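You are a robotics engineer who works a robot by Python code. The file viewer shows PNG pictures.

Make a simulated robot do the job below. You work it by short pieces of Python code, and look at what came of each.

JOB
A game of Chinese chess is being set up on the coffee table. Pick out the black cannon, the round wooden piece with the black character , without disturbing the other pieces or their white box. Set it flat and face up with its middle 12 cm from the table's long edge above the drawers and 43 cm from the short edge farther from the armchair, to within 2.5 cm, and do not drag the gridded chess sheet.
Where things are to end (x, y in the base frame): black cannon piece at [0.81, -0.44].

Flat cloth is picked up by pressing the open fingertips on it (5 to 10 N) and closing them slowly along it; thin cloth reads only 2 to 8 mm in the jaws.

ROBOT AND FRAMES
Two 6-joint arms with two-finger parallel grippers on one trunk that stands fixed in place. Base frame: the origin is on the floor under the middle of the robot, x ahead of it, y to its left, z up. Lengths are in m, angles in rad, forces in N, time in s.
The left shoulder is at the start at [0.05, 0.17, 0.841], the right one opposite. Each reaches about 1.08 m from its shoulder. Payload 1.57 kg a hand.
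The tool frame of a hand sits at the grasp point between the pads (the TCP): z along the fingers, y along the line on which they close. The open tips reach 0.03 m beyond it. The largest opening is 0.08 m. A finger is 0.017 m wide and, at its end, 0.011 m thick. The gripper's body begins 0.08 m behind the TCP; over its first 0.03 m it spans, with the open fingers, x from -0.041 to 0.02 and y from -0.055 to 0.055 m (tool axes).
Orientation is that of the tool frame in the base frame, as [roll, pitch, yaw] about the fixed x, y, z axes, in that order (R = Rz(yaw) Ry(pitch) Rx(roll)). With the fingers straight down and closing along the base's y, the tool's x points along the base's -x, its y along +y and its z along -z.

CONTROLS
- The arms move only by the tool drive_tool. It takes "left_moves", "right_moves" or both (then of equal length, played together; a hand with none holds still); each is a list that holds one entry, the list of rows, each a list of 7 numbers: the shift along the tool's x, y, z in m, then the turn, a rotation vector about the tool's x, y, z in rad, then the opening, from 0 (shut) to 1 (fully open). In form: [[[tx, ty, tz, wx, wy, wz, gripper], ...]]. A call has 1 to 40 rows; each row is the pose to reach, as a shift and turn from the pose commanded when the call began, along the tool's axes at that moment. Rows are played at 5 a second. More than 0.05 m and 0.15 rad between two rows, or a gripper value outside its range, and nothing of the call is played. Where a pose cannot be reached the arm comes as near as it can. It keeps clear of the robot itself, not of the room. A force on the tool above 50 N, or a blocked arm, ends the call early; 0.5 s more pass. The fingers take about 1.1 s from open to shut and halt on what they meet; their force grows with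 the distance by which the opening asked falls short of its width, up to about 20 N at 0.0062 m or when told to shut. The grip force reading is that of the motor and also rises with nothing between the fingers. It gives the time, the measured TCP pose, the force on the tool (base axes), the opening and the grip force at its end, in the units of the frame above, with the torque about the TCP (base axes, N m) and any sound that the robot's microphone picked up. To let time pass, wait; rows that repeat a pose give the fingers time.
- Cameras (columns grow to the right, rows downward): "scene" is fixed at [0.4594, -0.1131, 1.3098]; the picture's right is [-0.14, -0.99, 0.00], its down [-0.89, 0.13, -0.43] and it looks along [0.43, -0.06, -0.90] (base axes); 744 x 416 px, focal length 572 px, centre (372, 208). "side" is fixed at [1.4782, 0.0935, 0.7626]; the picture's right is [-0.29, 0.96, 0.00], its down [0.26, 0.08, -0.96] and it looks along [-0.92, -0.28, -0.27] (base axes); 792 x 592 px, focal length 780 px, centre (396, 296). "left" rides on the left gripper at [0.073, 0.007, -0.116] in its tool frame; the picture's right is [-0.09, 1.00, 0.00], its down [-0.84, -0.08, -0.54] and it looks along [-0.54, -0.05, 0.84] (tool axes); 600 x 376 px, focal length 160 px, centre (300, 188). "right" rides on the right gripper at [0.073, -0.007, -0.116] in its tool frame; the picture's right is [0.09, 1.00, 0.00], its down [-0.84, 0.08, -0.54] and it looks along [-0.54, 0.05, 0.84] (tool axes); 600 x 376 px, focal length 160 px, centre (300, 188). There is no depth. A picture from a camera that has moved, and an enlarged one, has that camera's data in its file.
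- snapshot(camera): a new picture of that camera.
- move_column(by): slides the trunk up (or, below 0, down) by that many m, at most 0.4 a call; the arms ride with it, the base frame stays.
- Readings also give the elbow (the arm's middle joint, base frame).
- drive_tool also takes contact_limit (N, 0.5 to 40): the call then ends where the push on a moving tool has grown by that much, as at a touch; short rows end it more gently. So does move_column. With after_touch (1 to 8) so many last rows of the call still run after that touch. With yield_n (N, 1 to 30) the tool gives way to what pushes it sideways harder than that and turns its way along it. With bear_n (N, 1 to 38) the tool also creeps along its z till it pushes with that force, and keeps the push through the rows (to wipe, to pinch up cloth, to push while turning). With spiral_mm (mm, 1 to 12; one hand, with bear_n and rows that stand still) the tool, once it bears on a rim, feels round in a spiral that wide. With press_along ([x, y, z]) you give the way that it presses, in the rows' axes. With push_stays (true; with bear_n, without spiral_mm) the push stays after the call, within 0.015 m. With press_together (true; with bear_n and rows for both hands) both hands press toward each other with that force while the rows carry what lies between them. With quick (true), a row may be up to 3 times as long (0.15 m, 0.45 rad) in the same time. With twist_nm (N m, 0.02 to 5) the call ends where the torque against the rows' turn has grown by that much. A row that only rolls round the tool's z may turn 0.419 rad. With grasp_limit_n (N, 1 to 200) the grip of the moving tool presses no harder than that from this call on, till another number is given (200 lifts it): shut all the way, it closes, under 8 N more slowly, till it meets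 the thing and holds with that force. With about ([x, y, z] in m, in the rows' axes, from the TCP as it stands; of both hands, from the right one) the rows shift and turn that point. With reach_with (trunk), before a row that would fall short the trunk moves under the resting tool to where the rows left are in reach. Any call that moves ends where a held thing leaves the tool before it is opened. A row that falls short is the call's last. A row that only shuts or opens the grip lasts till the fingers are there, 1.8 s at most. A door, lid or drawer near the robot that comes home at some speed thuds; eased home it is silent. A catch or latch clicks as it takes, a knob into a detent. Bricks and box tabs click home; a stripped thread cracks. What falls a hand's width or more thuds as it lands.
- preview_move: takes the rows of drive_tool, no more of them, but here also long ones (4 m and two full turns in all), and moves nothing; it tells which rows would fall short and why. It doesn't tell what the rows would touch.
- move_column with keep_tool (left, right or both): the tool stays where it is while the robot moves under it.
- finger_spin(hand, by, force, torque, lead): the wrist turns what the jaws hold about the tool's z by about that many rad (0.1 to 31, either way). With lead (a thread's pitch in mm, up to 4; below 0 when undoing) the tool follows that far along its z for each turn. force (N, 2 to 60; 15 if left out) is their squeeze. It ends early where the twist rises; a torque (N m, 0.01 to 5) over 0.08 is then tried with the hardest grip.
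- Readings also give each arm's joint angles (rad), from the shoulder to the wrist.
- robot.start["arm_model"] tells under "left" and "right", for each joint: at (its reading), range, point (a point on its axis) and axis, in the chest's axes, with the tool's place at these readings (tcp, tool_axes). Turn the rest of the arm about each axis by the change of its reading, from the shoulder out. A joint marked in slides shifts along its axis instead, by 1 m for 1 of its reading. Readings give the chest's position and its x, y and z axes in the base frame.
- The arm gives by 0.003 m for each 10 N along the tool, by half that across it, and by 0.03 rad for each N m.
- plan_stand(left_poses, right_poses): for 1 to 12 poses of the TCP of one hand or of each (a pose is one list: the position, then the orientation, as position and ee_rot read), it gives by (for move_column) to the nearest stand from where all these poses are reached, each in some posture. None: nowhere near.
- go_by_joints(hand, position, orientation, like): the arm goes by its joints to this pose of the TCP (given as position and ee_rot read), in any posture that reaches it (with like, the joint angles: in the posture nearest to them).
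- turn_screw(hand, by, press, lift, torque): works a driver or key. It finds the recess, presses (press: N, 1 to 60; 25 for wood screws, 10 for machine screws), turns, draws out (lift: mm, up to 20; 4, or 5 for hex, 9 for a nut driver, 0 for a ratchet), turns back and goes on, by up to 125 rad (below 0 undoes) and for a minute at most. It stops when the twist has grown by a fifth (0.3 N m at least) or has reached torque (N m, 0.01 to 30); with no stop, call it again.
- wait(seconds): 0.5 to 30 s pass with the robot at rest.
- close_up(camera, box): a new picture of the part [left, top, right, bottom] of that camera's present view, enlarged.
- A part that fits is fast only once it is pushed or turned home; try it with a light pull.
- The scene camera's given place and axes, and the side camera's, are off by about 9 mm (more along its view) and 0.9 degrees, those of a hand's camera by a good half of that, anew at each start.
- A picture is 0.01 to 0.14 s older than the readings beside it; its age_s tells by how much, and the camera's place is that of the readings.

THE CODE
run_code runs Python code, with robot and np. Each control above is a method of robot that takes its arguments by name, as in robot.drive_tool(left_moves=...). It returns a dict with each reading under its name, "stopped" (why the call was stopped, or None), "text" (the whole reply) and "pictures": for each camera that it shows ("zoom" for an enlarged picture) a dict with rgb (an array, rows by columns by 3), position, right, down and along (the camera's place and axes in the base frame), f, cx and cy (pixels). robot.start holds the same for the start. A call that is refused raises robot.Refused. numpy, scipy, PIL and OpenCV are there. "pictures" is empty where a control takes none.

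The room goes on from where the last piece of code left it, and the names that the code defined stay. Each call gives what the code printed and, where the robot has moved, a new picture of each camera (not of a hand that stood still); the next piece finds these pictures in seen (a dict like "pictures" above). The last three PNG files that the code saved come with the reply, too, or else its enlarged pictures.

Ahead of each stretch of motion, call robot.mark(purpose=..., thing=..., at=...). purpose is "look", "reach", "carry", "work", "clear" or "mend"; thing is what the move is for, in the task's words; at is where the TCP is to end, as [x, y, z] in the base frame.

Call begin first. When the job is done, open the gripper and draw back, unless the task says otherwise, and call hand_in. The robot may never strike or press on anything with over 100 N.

Request:
begin()

```text
The code runs in /workdir/runs/start0.
time_s: 0.0
left_position: [0.7933, 0.1692, 0.6191]
left_ee_rot: [3.141, -0.002, -3.141]
left_ft_force: [0.5, 0.2, -0.4]
left_wrist_torque: [-0.01, 0.03, 0.02]
left_finger_gap: 0.0803
left_gripper_force: 0.0
left_joint angles: [0.0, 0.0, 0.159, 0.185, 0.0, -1.571, 0.0]
left_elbow: [0.6947, 0.1708, 0.8422]
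right_position: [0.6472, -0.4591, 0.6189]
right_ee_rot: [-3.139, 0.001, -3.141]
right_ft_force: [-0.1, 0.4, 0.4]
right_wrist_torque: [0.01, 0.01, 0.02]
right_finger_gap: 0.0803
right_gripper_force: 0.0
right_joint angles: [0.452, 0.0, 0.138, 0.126, -0.002, -1.569, -0.452]
right_elbow: [0.5568, -0.4147, 0.8374]
trunk travel left (down, up): [-0.346, 0.624]
chest position: [0.0002, -0.0008, 0.8402]
chest axes: [[1.0, 0.0, -0.0007], [0.0, 1.0, 0.0004], [0.0007, -0.0004, 1.0]]
at 0 s; pictures: scene, right, left, side
```

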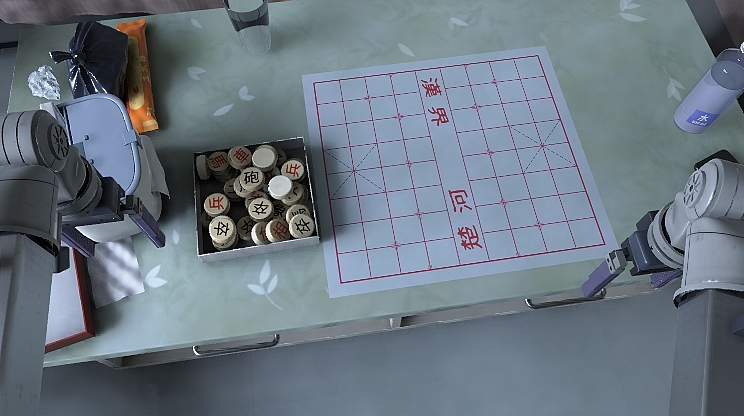

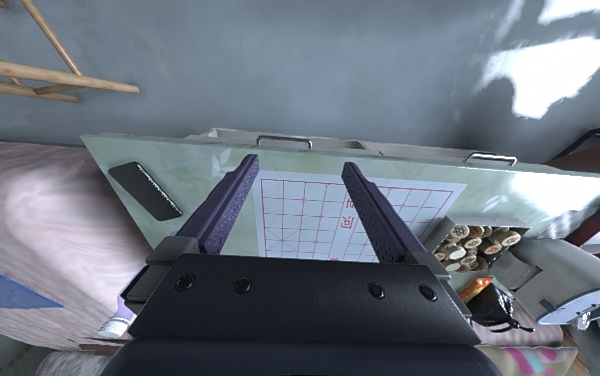

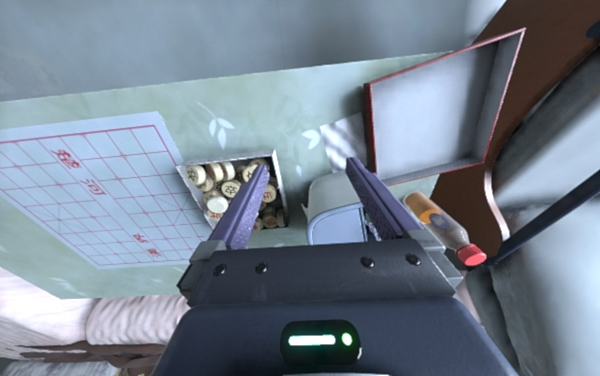

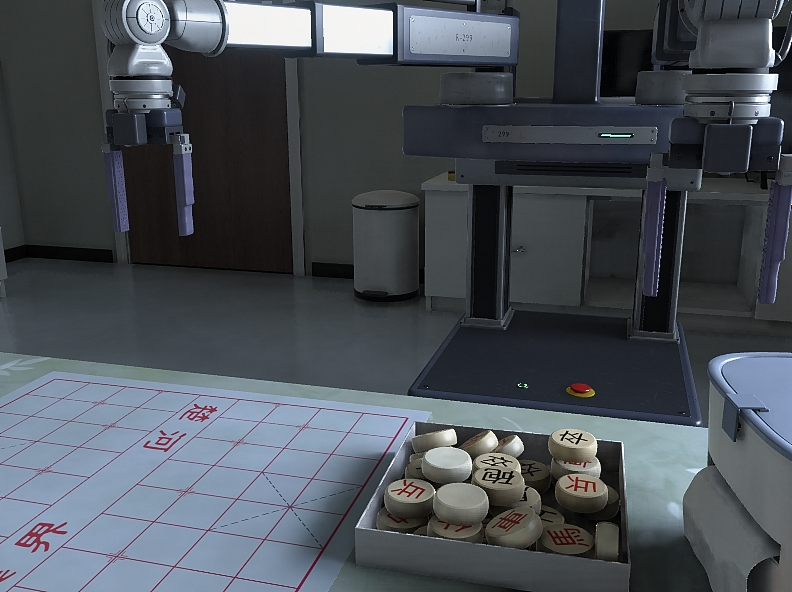

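```python
from PIL import Image
a=robot.close_up(camera="scene",box=[180,125,340,275])
b=robot.close_up(camera="side",box=[345,405,645,592])
c=robot.close_up(camera="left",box=[165,135,305,245])
for n,r in zip("abc",(a,b,c)):
    p=r['pictures']['zoom']; print({k:v for k,v in p.items() if k!='rgb'},p['rgb'].shape)
print(robot.start['arm_model'])
```

```text
{'position': array([ 0.4594, -0.1131,  1.3098]), 'right': array([-0.1417, -0.9899,  0.    ]), 'down': array([-0.8932,  0.1279, -0.4311]), 'along': array([ 0.4268, -0.0611, -0.9023]), 'f': 1584.9, 'cx': 682.6, 'cy': 230.2, 'age_s': 0.084} (416, 744, 3)
{'position': array([1.4782, 0.0935, 0.7626]), 'right': array([-0.2854,  0.9584,  0.    ]), 'down': array([ 0.2565,  0.0764, -0.9635]), 'along': array([-0.9234, -0.275 , -0.2676]), 'f': 2059.4, 'cx': 134.6, 'cy': -189.4, 'age_s': 0.106} (592, 792, 3)
{'position': array([0.7201, 0.1746, 0.7349]), 'right': array([0.0919, 0.9958, 0.0011]), 'down': array([ 0.8372, -0.0779,  0.5412]), 'along': array([ 0.5391, -0.0488, -0.8409]), 'f': 546.8, 'cx': 522.2, 'cy': 181.2, 'age_s': 0.105} (376, 600, 3)
{'left': {'at': [0.0, 0.0, 0.15813, 0.18431, 0.0, -1.5708, 0.0], 'range': [[-1.8675, 1.8675], [0.0, 0.0], [0.0, 0.24435], [0.0, 0.24435], [-2.86234, 2.86234], [-2.00713, 2.00713], [-3.00197, 3.00197]], 'point': [[0.0495, 0.1703, -0.1094], [0.0494, 0.1703, 0.0006], [0.4876, 0.1703, 0.001], [0.6919, 0.1703, 0.0011], [0.6919, 0.1703, 0.0011], [0.7919, 0.1703, 0.0012], [0.792, 0.1703, -0.0638]], 'axis': [[-0.0007, 0.0004, 1.0], [0.0, 0.0, 0.0], [1.0, 0.0, 0.0007], [1.0, 0.0, 0.0007], [-1.0, 0.0, -0.0007], [0.0, -1.0, 0.0004], [-0.0007, 0.0004, 1.0]], 'slides': [False, False, True, True, False, False, False], 'tcp': [0.7921, 0.1703, -0.2188], 'tool_axes': [[-1.0, 0.0, -0.0007], [0.0, 1.0,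 -0.0004], [0.0007, -0.0004, -1.0]]}, 'right': {'at': [0.45204, 0.0, 0.13718, 0.12636, -0.0014, -1.56975, -0.45152], 'range': [[-1.8675, 1.8675], [0.0, 0.0], [0.0, 0.24435], [0.0, 0.24435], [-2.86234, 2.86234], [-2.00713, 2.00713], [-3.00197, 3.00197]], 'point': [[0.0495, -0.1697, -0.1092], [0.0494, -0.1697, 0.0008], [0.4247, -0.3519, 0.0011], [0.5563, -0.4158, 0.0013], [0.5563, -0.4158, 0.0013], [0.6463, -0.4595, 0.0013], [0.6464, -0.4596, -0.0637]], 'axis': [[0.0007, -0.0004, -1.0], [0.0, 0.0, 0.0], [0.8996, -0.4368, 0.0008], [0.8996, -0.4368, 0.0008], [0.8996, -0.4368, 0.0008], [-0.4368, -0.8996, 0.0013], [0.0011, -0.002, -1.0]], 'slides': [False, False, True, True, False, False, False], 'tcp': [0.6465, -0.46, -0.2187], 'tool_axes': [[-1.0, 0.0006, -0.0011], [0.0006, 1.0, -0.002], [0.0011, -0.002, -1.0]]}}
at 0 s; pictures: 002_zoom.png, 003_zoom.png, 004_zoom.png
```

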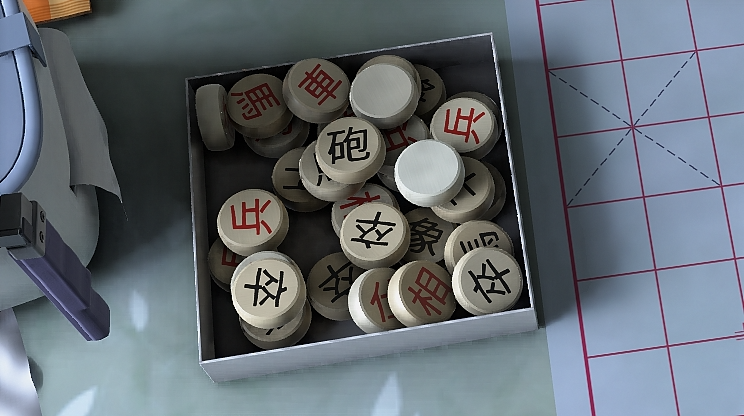

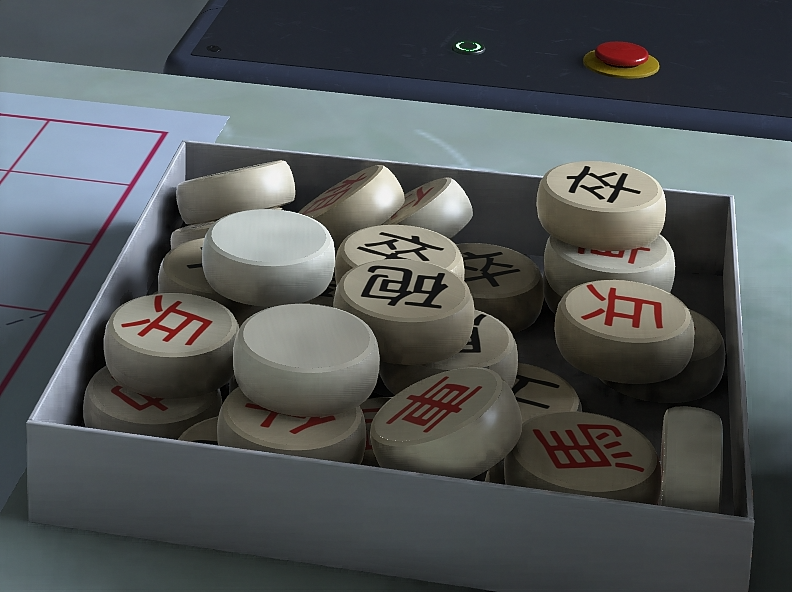

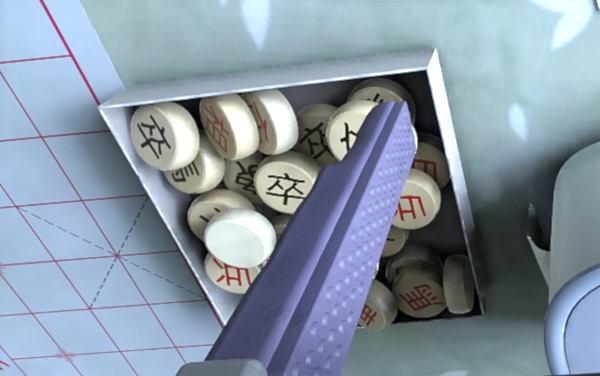

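```python
S=robot.start['pictures']
def ray(p,u,v):
    d=np.array(p['along'])+np.array(p['right'])*(u-p['cx'])/p['f']+np.array(p['down'])*(v-p['cy'])/p['f']
    return np.array(p['position']),d/np.linalg.norm(d)
def tri(*rs):
    A=np.zeros((3,3));B=np.zeros(3)
    for o,d in rs:
        M=np.eye(3)-np.outer(d,d);A+=M;B+=M@o
    x=np.linalg.solve(A,B)
    return x,[float(np.linalg.norm(np.cross(x-o,d))) for o,d in rs]
def proj(p,x):
    d=np.array(x)-p['position']; z=d@p['along']
    return np.array([p['cx']+p['f']*(d@p['right'])/z,p['cy']+p['f']*(d@p['down'])/z])
def onz(p,u,v,z):
    o,d=ray(p,u,v);return o+d*(z-o[2])/d[2]
np.set_printoptions(precision=4,suppress=True)
A,B,C=[r['pictures']['zoom'] for r in (a,b,c)]
for n,pa,pb in [('cannon',(349,145),(404,287)),('blank1',(428,167),(268,236)),('blank2',(382,90),(305,337)),('zu',(374,232),(400,248)),('bing',(251,217),(625,306)),('zu2',(267,289),(603,184)),('bing2',(464,124),(168,323)),('che',(319,85),(436,405)),
  ('boxFL',(186,78),(752,518)),('boxFR',(492,33),(28,422)),('boxNR',(535,308),(184,142)),('boxNL',(200,362),(733,195))]:
    print(n,*tri(ray(A,*pa),ray(B,*pb)))
a2=robot.close_up(camera="scene",box=[212,143,298,213])
b2=robot.close_up(camera="side",box=[430,430,562,530])
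```

```text
cannon [0.9414 0.0179 0.4709] [0.00297096118796938, 0.002970961187969359]
blank1 [ 0.9203 -0.0276  0.47  ] [0.002596302308939041, 0.002596302308939082]
blank2 [ 0.9771 -0.0038  0.4708] [0.002762186141570856, 0.0027621861415709193]
zu [0.8888 0.0086 0.4557] [0.0030547203940791273, 0.0030547203940791937]
bing [0.9081 0.0798 0.4572] [0.003787661966365524, 0.0037876619663655656]
zu2 [0.8535 0.0687 0.4701] [0.003929296938736195, 0.003929296938736164]
bing2 [ 0.955  -0.0498  0.4556] [0.002174836319999939, 0.0021748363199998876]
che [0.9901 0.035  0.4643] [0.003156174895550215, 0.003156174895550245]
boxFL [1.0096 0.1169 0.4591] [0.00387996103687126, 0.0038799610368712325]
boxFR [ 1.0179 -0.0721  0.4565] [0.0013089227040284461, 0.0013089227040284216]
boxNR [ 0.8273 -0.0802  0.4532] [0.0017859781547600296, 0.001785978154759973]
boxNL [0.8193 0.1103 0.4563] [0.004762696641056945, 0.004762696641056909]
at 0 s; pictures: 005_zoom.png, 006_zoom.png
```

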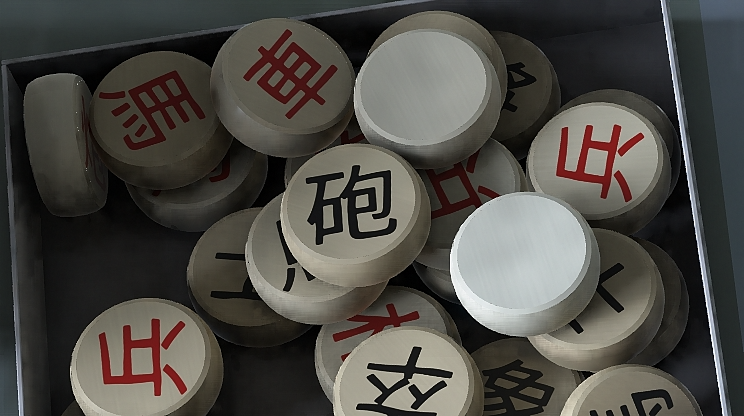

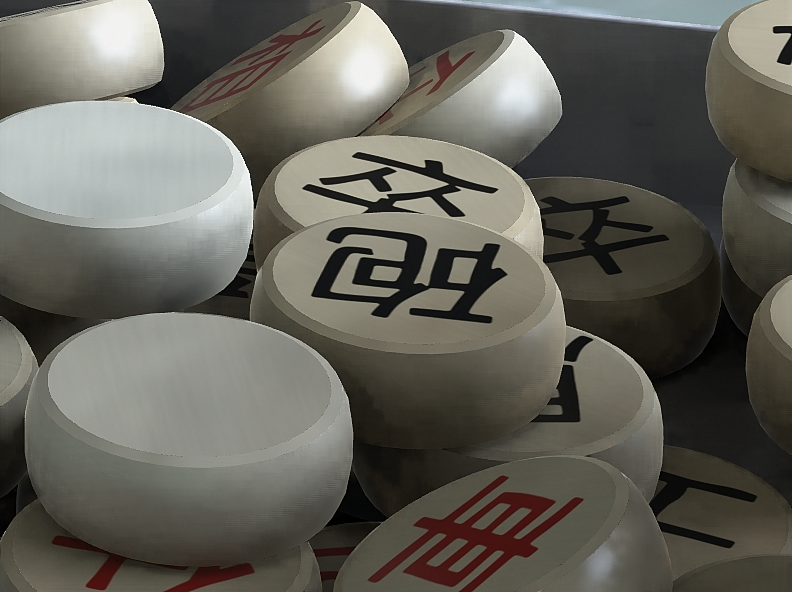

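```python
A2,B2=[r['pictures']['zoom'] for r in (a2,b2)]
f1=robot.close_up(camera="side",box=[85,150,217,250])['pictures']['zoom']
f2=robot.close_up(camera="side",box=[630,200,792,322])['pictures']['zoom']
f3=robot.close_up(camera="scene",box=[570,230,694,300])['pictures']['zoom']
from scipy.spatial.transform import Rotation as R
st=robot.start
for h in ('left','right'):
    p=np.array(st[h+'_position']);Rm=R.from_euler('xyz',st[h+'_ee_rot']).as_matrix()
    for s in (-1,1):
        x=p+Rm@np.array([0,s*0.04015,0.03])
        print(h,s,x,[proj(f,x) for f in (f1,f2,f3)])
```

```text
left -1 [0.7933 0.1291 0.5891] [array([3430.8185,  824.4174]), array([169.1284, 433.1087]), array([-2426.0633,    59.0588])]
left 1 [0.7932 0.2094 0.5891] [array([4034.1632,  866.4284]), array([663.6827, 467.5446]), array([-2783.3094,   105.496 ])]
right -1 [ 0.6473 -0.4993  0.589 ] [array([281.4016, 433.257 ]), array([-2412.41  ,   112.4794]), array([428.7794, 290.5692])]
right 1 [ 0.6472 -0.419   0.5888] [array([617.6672, 453.9172]), array([-2136.7772,   129.4142]), array([ 78.7094, 340.3749])]
at 0 s; pictures: 007_zoom.png, 008_zoom.png, 009_zoom.png
```

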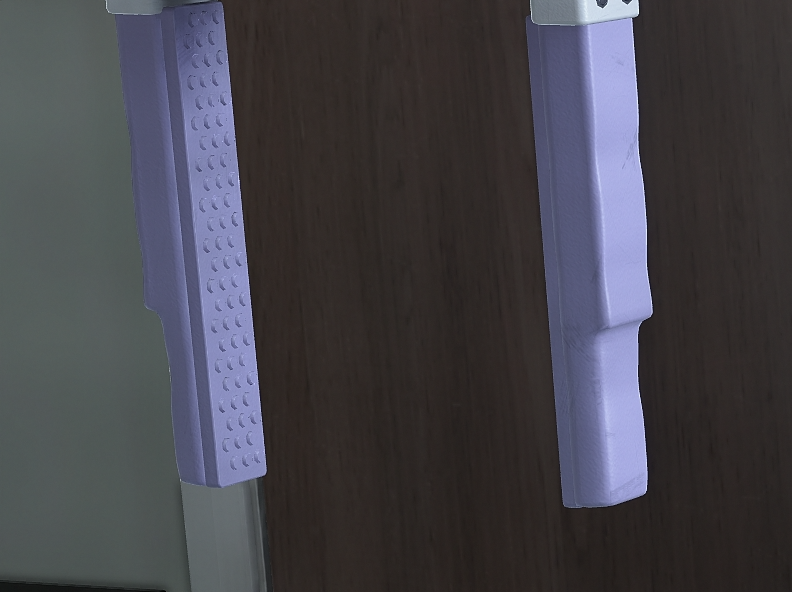

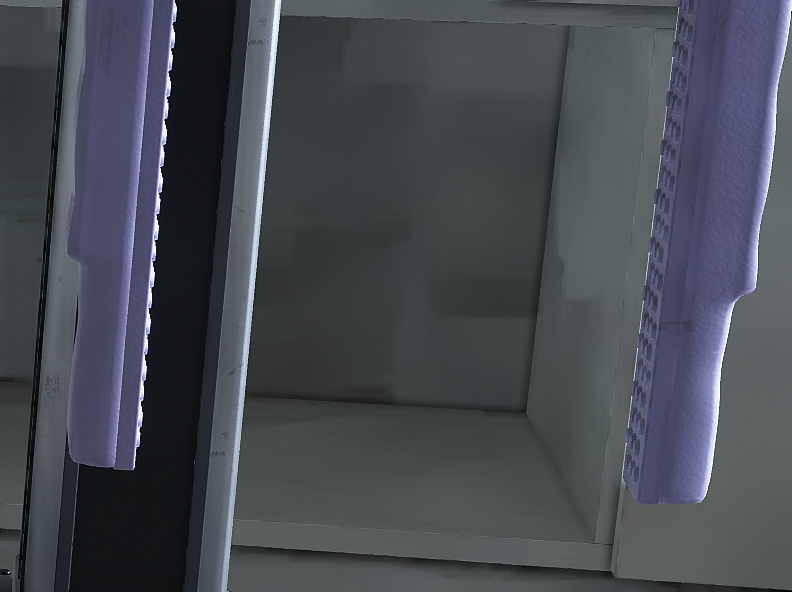

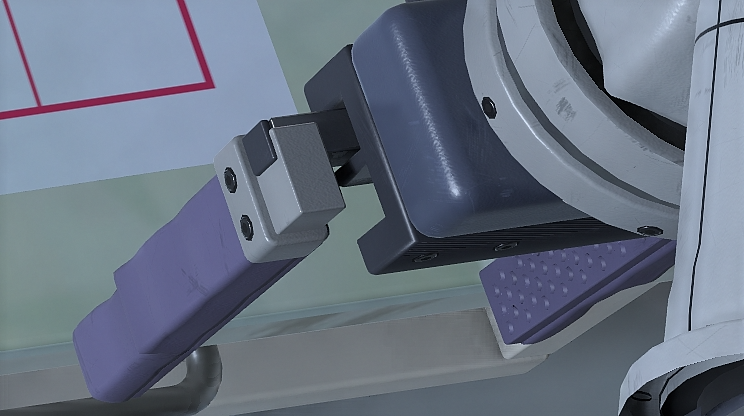

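```python
def cu(cam,box): return robot.close_up(camera=cam,box=list(box))['pictures']['zoom']
f4=cu("scene",[55,195,179,265])
f5=cu("right",[225,125,385,225])
f6=cu("left",[230,125,390,225])
for h in ('left','right'):
    p=np.array(st[h+'_position']);Rm=R.from_euler('xyz',st[h+'_ee_rot']).as_matrix()
    for s in (-1,1):
      for t in (-1,1):
        x=p+Rm@np.array([t*0.0085,s*0.04015,0.03])
        print(h,s,t,x,[proj(f,x) for f in (f4,f5,f6)])
```

```text
left -1 -1 [0.8018 0.1291 0.5891] [array([635.0211, 233.2216]), array([1528.0275,  579.7742]), array([127.5488, 211.8868])]
left -1 1 [0.7848 0.1291 0.5891] [array([633.8467, 301.2143]), array([1574.711,  559.58 ]), array([113.8737, 157.0591])]
left 1 -1 [0.8017 0.2094 0.5891] [array([279.4543, 279.2245]), array([1682.5157,  588.4078]), array([415.1741, 188.4771])]
left 1 1 [0.7847 0.2094 0.5891] [array([274.9053, 348.0919]), array([1733.7931,  568.8008]), array([418.1301, 130.8644])]
right -1 -1 [ 0.6558 -0.4993  0.589 ] [array([3476.2068,  462.5162]), array([133.838 , 185.9757]), array([-3098.261 ,  -161.8579])]
right -1 1 [ 0.6388 -0.4993  0.589 ] [array([3502.4781,  534.9699]), array([131.1881, 128.2494]), array([-3381.9387,  -270.9717])]
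right 1 -1 [ 0.6557 -0.419   0.5888] [array([3127.7374,  511.8557]), array([420.7489, 208.8668]), array([-2796.8271,  -207.5137])]
right 1 1 [ 0.6387 -0.419   0.5888] [array([3150.7929,  585.2487]), array([434.5771, 153.9364]), array([-3064.8606,  -324.3065])]
at 0 s; pictures: 010_zoom.png, 011_zoom.png, 012_zoom.png
```

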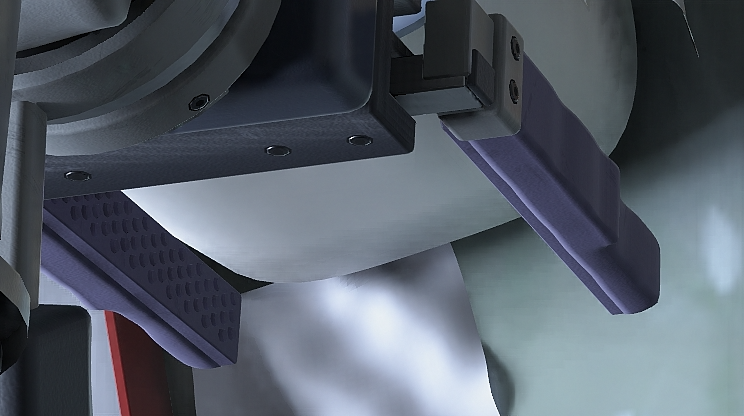

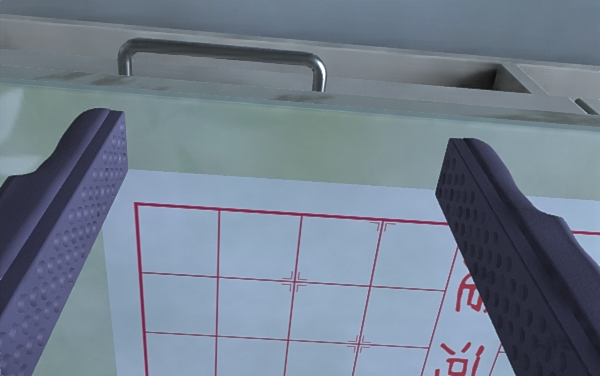

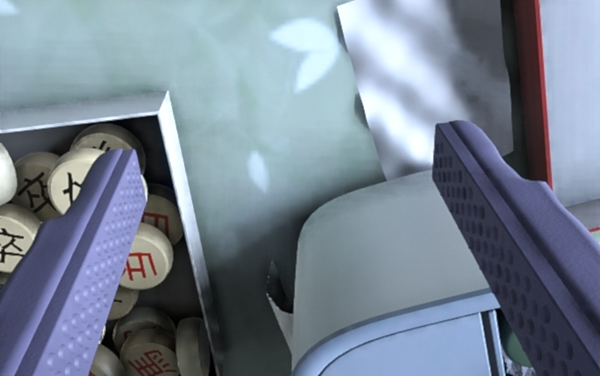

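```python
g1=cu("scene",[240,35,720,305])
g2=cu("side",[0,300,440,592])
g3=cu("right",[330,150,540,282])
```

```text
at 0 s; pictures: 013_zoom.png, 014_zoom.png, 015_zoom.png
```

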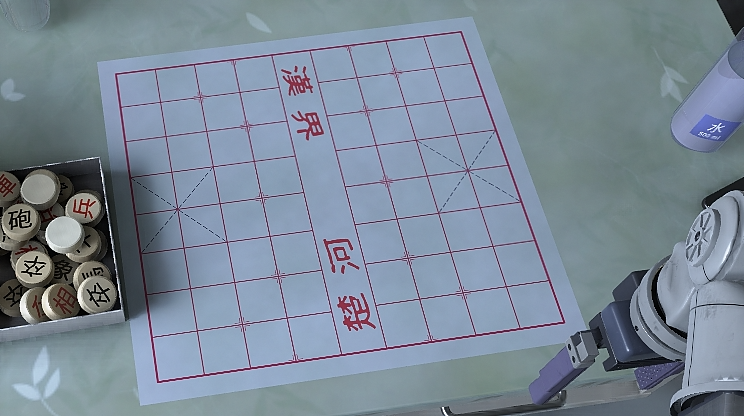

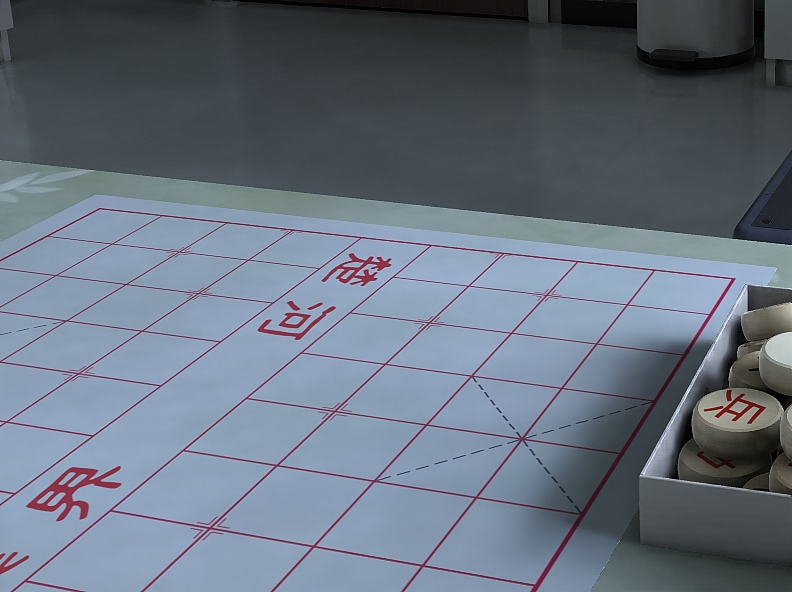

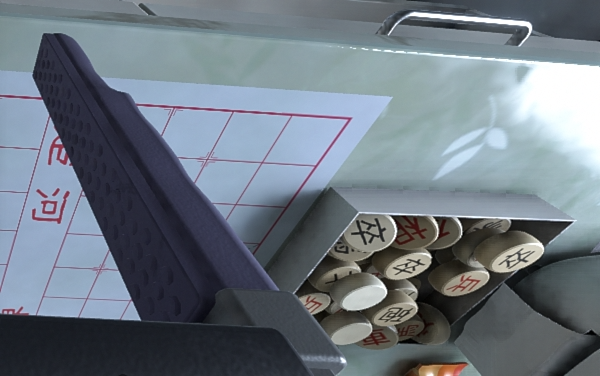

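```python
g4=cu("left",[0,105,230,275])
from scipy.optimize import least_squares
def pose(r,h): return np.array(r[h+'_position']),R.from_euler('xyz',r[h+'_ee_rot']).as_matrix()
def corr(p,e):
    M=np.column_stack([p['right'],p['down'],p['along']])
    u,_,vt=np.linalg.svd(M);M=u@vt
    M2=M@R.from_rotvec(e[3:6]).as_matrix()
    q=dict(p);q['position']=np.array(p['position'])+M@e[:3];q['right'],q['down'],q['along']=M2.T
    return q
cams=['scene','side','right','left']
gobs=[('scene',g1,{(0,0):(157,381),(9,0):(563,322),(0,8):(116,74),(9,8):(462,32),(1,4):(178,209),(8,4):(468,171),(2,1):(243,325),(3,2):(279,276),(3,4):(262,198),(3,6):(247,127),(2,7):(200,98),(7,1):(463,293),(6,2):(408,258),(6,4):(386,182),(6,6):(366,111),(7,7):(396,73)}),
('side',g2,{(0,0):(734,279),(9,0):(99,209),(1,4):(522,439),(2,1):(548,295),(3,2):(430,322),(3,4):(336,411),(3,6):(211,528),(7,1):(179,251),(6,2):(199,293),(6,4):(79,374)}),
('right',f5,{(9,0):(136,204),(7,1):(294,281),(6,2):(359,343)}),
('right',g3,{(0,0):(350,118),(2,1):(208,160),(3,4):(99,268)}),
('left',C,{(1,4):(117,256)})]
# fingertip pad corners: hand,s,t
fobs=[('scene',f4,'left',1,-1,(241,293)),('scene',f4,'left',1,1,(237,362)),('scene',f4,'left',-1,1,(612,314)),
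('scene',f3,'right',-1,-1,(479,272)),('scene',f3,'right',-1,1,(505,343)),
('side',f1,'right',-1,-1,(220,487)),('side',f1,'right',-1,1,(267,475)),('side',f1,'right',1,-1,(563,506)),
('side',f2,'left',-1,-1,(134,470)),('side',f2,'left',1,-1,(637,502)),('side',f2,'left',1,1,(624,481)),
('right',f5,'right',-1,1,(124,111)),('right',f5,'right',-1,-1,(128,169)),('right',f5,'right',1,1,(449,138)),('right',f5,'right',1,-1,(435,193)),
('left',f6,'left',-1,1,(135,149)),('left',f6,'left',1,1,(436,124)),('left',f6,'left',1,-1,(432,178))]
for cam,p,h,s,t,uv in fobs:
    P,Rm=pose(st,h);print(cam,h,s,t,np.array(uv)-proj(p,P+Rm@np.array([t*.0085,s*.04015,.03])))
```

```text
scene left 1 -1 [-38.4543  13.7755]
scene left 1 1 [-37.9053  13.9081]
scene left -1 1 [-21.8467  12.7857]
scene right -1 -1 [63.2932 17.4838]
scene right -1 1 [63.0219 16.0301]
side right -1 -1 [-37.1789  46.882 ]
side right -1 1 [-38.2379  48.4945]
side right 1 -1 [-32.6707  44.8912]
side left -1 -1 [-36.6781  24.7027]
side left 1 -1 [-34.3558  21.4236]
side left 1 1 [-32.1934  26.1749]
right right -1 1 [ -7.1881 -17.2494]
right right -1 -1 [ -5.838  -16.9757]
right right 1 1 [ 14.4229 -15.9364]
right right 1 -1 [ 14.2511 -15.8668]
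left left -1 1 [21.1263 -8.0591]
left left 1 1 [17.8699 -6.8644]
left left 1 -1 [ 16.8259 -10.4771]
at 0 s; pictures: 016_zoom.png
```

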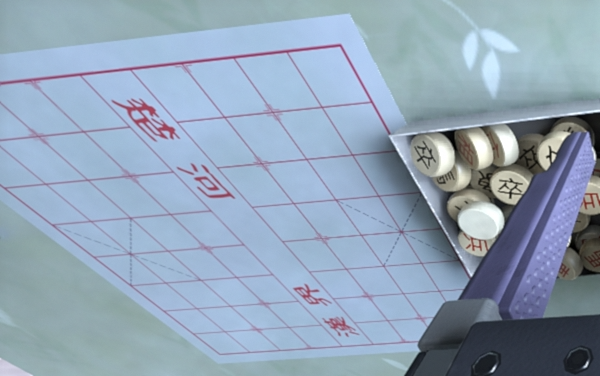

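```python
gobs.append(('left',g4,{(0,0):(340,45),(2,1):(273,112),(3,2):(247,162),(3,4):(321,238),(1,4):(402,232),(7,1):(36,136),(8,4):(131,254),(9,8):(220,354),(6,4):(205,246),(6,2):(125,181)}))
pobs={'cannon':[('scene',A,(349,145)),('side',B,(404,287))],
'blank1':[('scene',A,(428,167)),('side',B,(268,236)),('left',C,(236,239)),('right',g3,(364,296))],
'blank2':[('scene',A,(382,90)),('side',B,(305,337))],
'zu':[('scene',A,(374,232)),('side',B,(400,248)),('right',g3,(409,266))],
'boxFL':[('scene',A,(186,78)),('side',B,(752,518)),('left',C,(484,315))],
'boxFR':[('scene',A,(492,33)),('side',B,(28,422))],
'boxNR':[('scene',A,(535,308)),('side',B,(184,142)),('left',C,(99,106)),('right',g3,(359,212))],
'boxNL':[('scene',A,(200,362)),('side',B,(733,195)),('left',C,(429,67)),('right',g3,(575,220))]}
pn=list(pobs)
def grid(g,i,j):
    x0,y0,z0,th,di,dj=g
    c,s=np.cos(th),np.sin(th)
    return np.array([x0+c*dj*j+s*di*i,y0+s*dj*j-c*di*i,z0])
F0={k:S[k]['f'] for k in cams}
def projd(p,e,x):
    q=corr(p,e);d=np.array(x)-q['position'];z=d@q['along'];n=np.array([d@q['right'],d@q['down']])/z
    n=n*(1+e[6]+e[7]*(n@n))
    return np.array([q['cx'],q['cy']])+q['f']*n-0.5
def res(v,sf,verbose=False):
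    E={k:v[8*i:8*i+8] for i,k in enumerate(cams)};g=v[32:38];fg=v[38:41];X=v[41:].reshape(-1,3)
    r=[]
    for k in cams:
        m=1 if k in('scene','side') else .55
        r+=list(E[k]/np.array([.006*m,.006*m,.012*m,.01*m,.01*m,.01*m,sf,sf*2]))
    r+=list((fg-[.0085,.04015,.03])/.0007)
    for cam,p,d in gobs:
        for ij,uv in d.items():
            e=projd(p,E[cam],grid(g,*ij))-uv;r+=list(e/.7)
            if verbose and abs(e).max()>1.2:print(cam,ij,e)
    for cam,p,h,s,t,uv in fobs:
        P,Rm=pose(st,h);e=projd(p,E[cam],P+Rm@(fg*[t,s,1]))-uv;r+=list(e/2.)
        if verbose:print(cam,h,s,t,e)
    for n,x in zip(pn,X):
        for cam,p,uv in pobs[n]:
            e=projd(p,E[cam],x)-uv;r+=list(e/1.3)
            if verbose and abs(e).max()>1.5:print(n,cam,e)
    return np.array(r)
v0=np.r_[np.zeros(32),[.77,-.11,.42,0,.045,.045],[.0085,.04015,.03],np.concatenate([tri(*[ray(p,*uv) for _,p,uv in pobs[n]])[0] for n in pn])]
sols={}
for sf in (1e-5,.02):
    so=least_squares(res,v0,args=(sf,),x_scale=.01);v=so.x;sols[sf]=v
    print('cost',so.cost,len(so.fun));res(v,sf,True)
    print(v[:32].reshape(4,8),v[32:38],v[38:41]);print(dict(zip(pn,v[41:].reshape(-1,3))))
```

```text
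cost 262.1082022836757 205
right (3, 4) [1.2953 0.3976]
left (0, 0) [-2.6164 -0.3745]
left (2, 1) [-2.8652  0.2889]
left (3, 2) [12.4026  1.6319]
left (1, 4) [-1.3795 -0.8162]
left (7, 1) [-1.9046  1.374 ]
left (8, 4) [-2.1185  0.4128]
left (6, 4) [-0.868   1.9802]
left (6, 2) [ 2.3228 -4.3932]
scene left 1 -1 [1.5112 0.7394]
scene left 1 1 [ 0.7035 -0.4361]
scene left -1 1 [ 0.3927 -1.4757]
scene right -1 -1 [-0.0002  0.747 ]
scene right -1 1 [0.59   1.0551]
side right -1 -1 [0.1126 0.6187]
side right -1 1 [-0.8688 -0.9165]
side right 1 -1 [0.3026 0.8825]
side left -1 -1 [0.3726 0.6741]
side left 1 -1 [0.6188 1.1512]
side left 1 1 [-0.851  -2.6539]
right right -1 1 [1.1843 0.5319]
right right -1 -1 [0.6749 1.4494]
right right 1 1 [-0.265  -1.0535]
right right 1 -1 [-0.543   0.0567]
left left -1 1 [-0.442   1.4383]
left left 1 1 [ 1.2255 -0.8404]
left left 1 -1 [ 1.647  -0.1667]
blank1 scene [0.521  2.5107]
blank1 left [-1.3583  3.1384]
boxNR scene [-2.1503  0.5646]
boxNR left [-2.0163  0.9674]
[[-0.0048  0.0007  0.0219  0.0028  0.0021  0.0003  0.      0.    ]
 [ 0.0011 -0.003  -0.001   0.0048  0.0058  0.0072  0.      0.    ]
 [-0.0008  0.0027  0.0082 -0.0026 -0.0039  0.0067 -0.     -0.    ]
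 [-0.0056  0.0032 -0.0026  0.0046  0.0002  0.0035  0.     -0.    ]] [ 0.7558 -0.1035  0.4301  0.0087  0.0479  0.049 ] [0.0081 0.0406 0.0301]
{'cannon': array([0.9387, 0.0182, 0.4751]), 'blank1': array([ 0.9165, -0.0267,  0.4742]), 'blank2': array([ 0.9737, -0.0037,  0.4748]), 'zu': array([0.8874, 0.0092, 0.4609]), 'boxFL': array([1.0072, 0.1159, 0.4615]), 'boxFR': array([ 1.0136, -0.0714,  0.4607]), 'boxNR': array([ 0.8267, -0.0772,  0.4599]), 'boxNL': array([0.8208, 0.11  , 0.4608])}
cost 257.2032663282499 205
scene (9, 0) [1.3338 0.3612]
left (1, 4) [-1.2794 -1.0397]
left (0, 0) [-2.7526 -0.4422]
left (2, 1) [-3.0856  0.281 ]
left (3, 2) [12.1365  1.6395]
left (1, 4) [-1.6838 -0.8508]
left (7, 1) [-1.1698  1.5725]
left (8, 4) [-2.0273  0.4274]
left (6, 4) [-1.057   2.0012]
left (6, 2) [ 2.4243 -4.3123]
scene left 1 -1 [1.4385 1.0644]
scene left 1 1 [ 0.645 -0.083]
scene left -1 1 [ 0.734  -1.3534]
scene right -1 -1 [-0.0992  0.2794]
scene right -1 1 [0.7051 0.6342]
side right -1 -1 [0.3491 0.2251]
side right -1 1 [-0.563  -1.3127]
side right 1 -1 [0.6111 0.7433]
side left -1 -1 [-0.0351  0.9488]
side left 1 -1 [0.2329 1.3875]
side left 1 1 [-1.0179 -2.4225]
right right -1 1 [0.521  0.3961]
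right right -1 -1 [0.1735 1.706 ]
right right 1 1 [ 0.0471 -1.3765]
right right 1 -1 [-0.3052  0.1267]
left left -1 1 [1.381  1.7796]
left left 1 1 [ 1.1691 -0.5885]
left left 1 -1 [ 1.6254 -0.1966]
blank1 scene [0.5788 2.4343]
blank1 left [-1.0871  3.0294]
boxNR scene [-2.0139  0.4083]
boxNR left [-2.0317  0.9026]
[[-0.0051  0.0008  0.0187  0.0029  0.0025  0.0005  0.0017  0.0117]
 [ 0.0013 -0.003  -0.0053  0.0048  0.0054  0.0071  0.0034  0.0143]
 [-0.0006  0.0027  0.01   -0.0017 -0.0047  0.0074 -0.0059 -0.0002]
 [-0.0062  0.0029 -0.0038  0.0022  0.0019  0.0048  0.0043 -0.0018]] [ 0.7559 -0.1034  0.43    0.0078  0.0479  0.049 ] [0.0081 0.0405 0.0301]
{'cannon': array([0.939 , 0.0184, 0.4749]), 'blank1': array([ 0.9167, -0.0266,  0.474 ]), 'blank2': array([ 0.974 , -0.0036,  0.4745]), 'zu': array([0.8876, 0.0094, 0.4607]), 'boxFL': array([1.0076, 0.1161, 0.4614]), 'boxFR': array([ 1.014 , -0.0714,  0.4604]), 'boxNR': array([ 0.8268, -0.0772,  0.4598]), 'boxNL': array([0.821 , 0.1101, 0.4608])}
at 0 s; pictures: none, as the robot has not moved
```

```python
del gobs[-1][2][(3,2)],gobs[-1][2][(6,2)]
so=least_squares(res,sols[1e-5],args=(1e-5,),x_scale=.01,loss='soft_l1');v=so.x
print(so.cost,v[:32].reshape(4,8),v[32:38],v[38:41]);print(dict(zip(pn,v[41:].reshape(-1,3))))
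cov=np.linalg.inv(so.jac.T@so.jac);print(np.sqrt(np.diag(cov))[32:44])
E={k:v[8*i:8*i+8] for i,k in enumerate(cams)};G=v[32:38]
def cc(p,cam):
    q=corr(p,E[cam]);q['cx']-=.5;q['cy']-=.5;return q
Ac,Bc=cc(A2,'scene'),cc(B2,'side')
import cv2
def circ(c,n,r,N=90):
    n=np.array(n,float);n/=np.linalg.norm(n);u=np.cross([0,1,0],n);u/=np.linalg.norm(u);w=np.cross(n,u)
    t=np.linspace(0,2*np.pi,N,endpoint=False)
    return np.array(c)+r*(np.outer(np.cos(t),u)+np.outer(np.sin(t),w))
def projs(p,X):
    d=np.atleast_2d(X)-p['position'];z=d@p['along']
    return np.c_[p['cx']+p['f']*(d@p['right'])/z,p['cy']+p['f']*(d@p['down'])/z]
def show(p,sets,name,k=2,gam=.75):
    im=(255*(p['rgb']/255.)**gam).astype(np.uint8)
    im=cv2.resize(im,None,fx=k,fy=k,interpolation=cv2.INTER_CUBIC)
    for X,col in sets:
        for u in projs(p,X):
            if np.abs(u).max()<5000: cv2.circle(im,tuple(int(round(t)) for t in (u+.5)*k-.5),1,col,-1)
    Image.fromarray(im).save(name)
init={'cannon':((351,203),(407,278)),'blank1':((521,252),(107,163)),'blank2':((420,89),(190,386)),'che':((287,76),(478,540)),'zu':((406,390),(401,183))}
P0={}
for n,(pa,pb) in init.items():
    P0[n],e=tri(ray(Ac,*pa),ray(Bc,*pb));print(n,P0[n],e)
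sets=[(circ(x,[0,0,1],.018),(0,255,0)) for x in P0.values()]
show(Ac,sets,'o1.png');show(Bc,sets,'o2.png')
```

```text
36.258534973009006 [[-0.0035  0.0011  0.0219  0.0033  0.0008  0.0005  0.      0.    ]
 [ 0.0006 -0.0023 -0.0013  0.0056  0.0064  0.0068  0.      0.    ]
 [-0.0007  0.0027  0.0083 -0.0023 -0.004   0.0072 -0.     -0.    ]
 [-0.0057  0.0041 -0.0039  0.0085  0.0006  0.0013 -0.      0.    ]] [ 0.7559 -0.1034  0.4299  0.0084  0.0479  0.0491] [0.0081 0.0407 0.0301]
{'cannon': array([0.939 , 0.0181, 0.475 ]), 'blank1': array([ 0.9168, -0.0268,  0.4742]), 'blank2': array([ 0.9739, -0.0038,  0.4746]), 'zu': array([0.8876, 0.0092, 0.4608]), 'boxFL': array([1.0074, 0.1159, 0.4612]), 'boxFR': array([ 1.0139, -0.0714,  0.4605]), 'boxNR': array([ 0.8267, -0.0774,  0.46  ]), 'boxNL': array([0.8207, 0.1099, 0.4607])}
[0.0004 0.0003 0.0008 0.001  0.0001 0.0001 0.0002 0.0001 0.0007 0.0008
 0.0004 0.0009]
cannon [0.9395 0.0183 0.4749] [0.0002998685649211087, 0.0002998685649211127]
blank1 [ 0.9179 -0.0263  0.4746] [6.643770173612486e-05, 6.643770173614417e-05]
blank2 [ 0.9733 -0.0029  0.4746] [0.0006994473523966153, 0.0006994473523965471]
che [0.9872 0.0348 0.4675] [0.0006294874202566248, 0.0006294874202566659]
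zu [0.8873 0.0092 0.4614] [0.0001631743191616725, 0.00016317431916172882]
at 0 s; pictures: o1.png, o2.png
```

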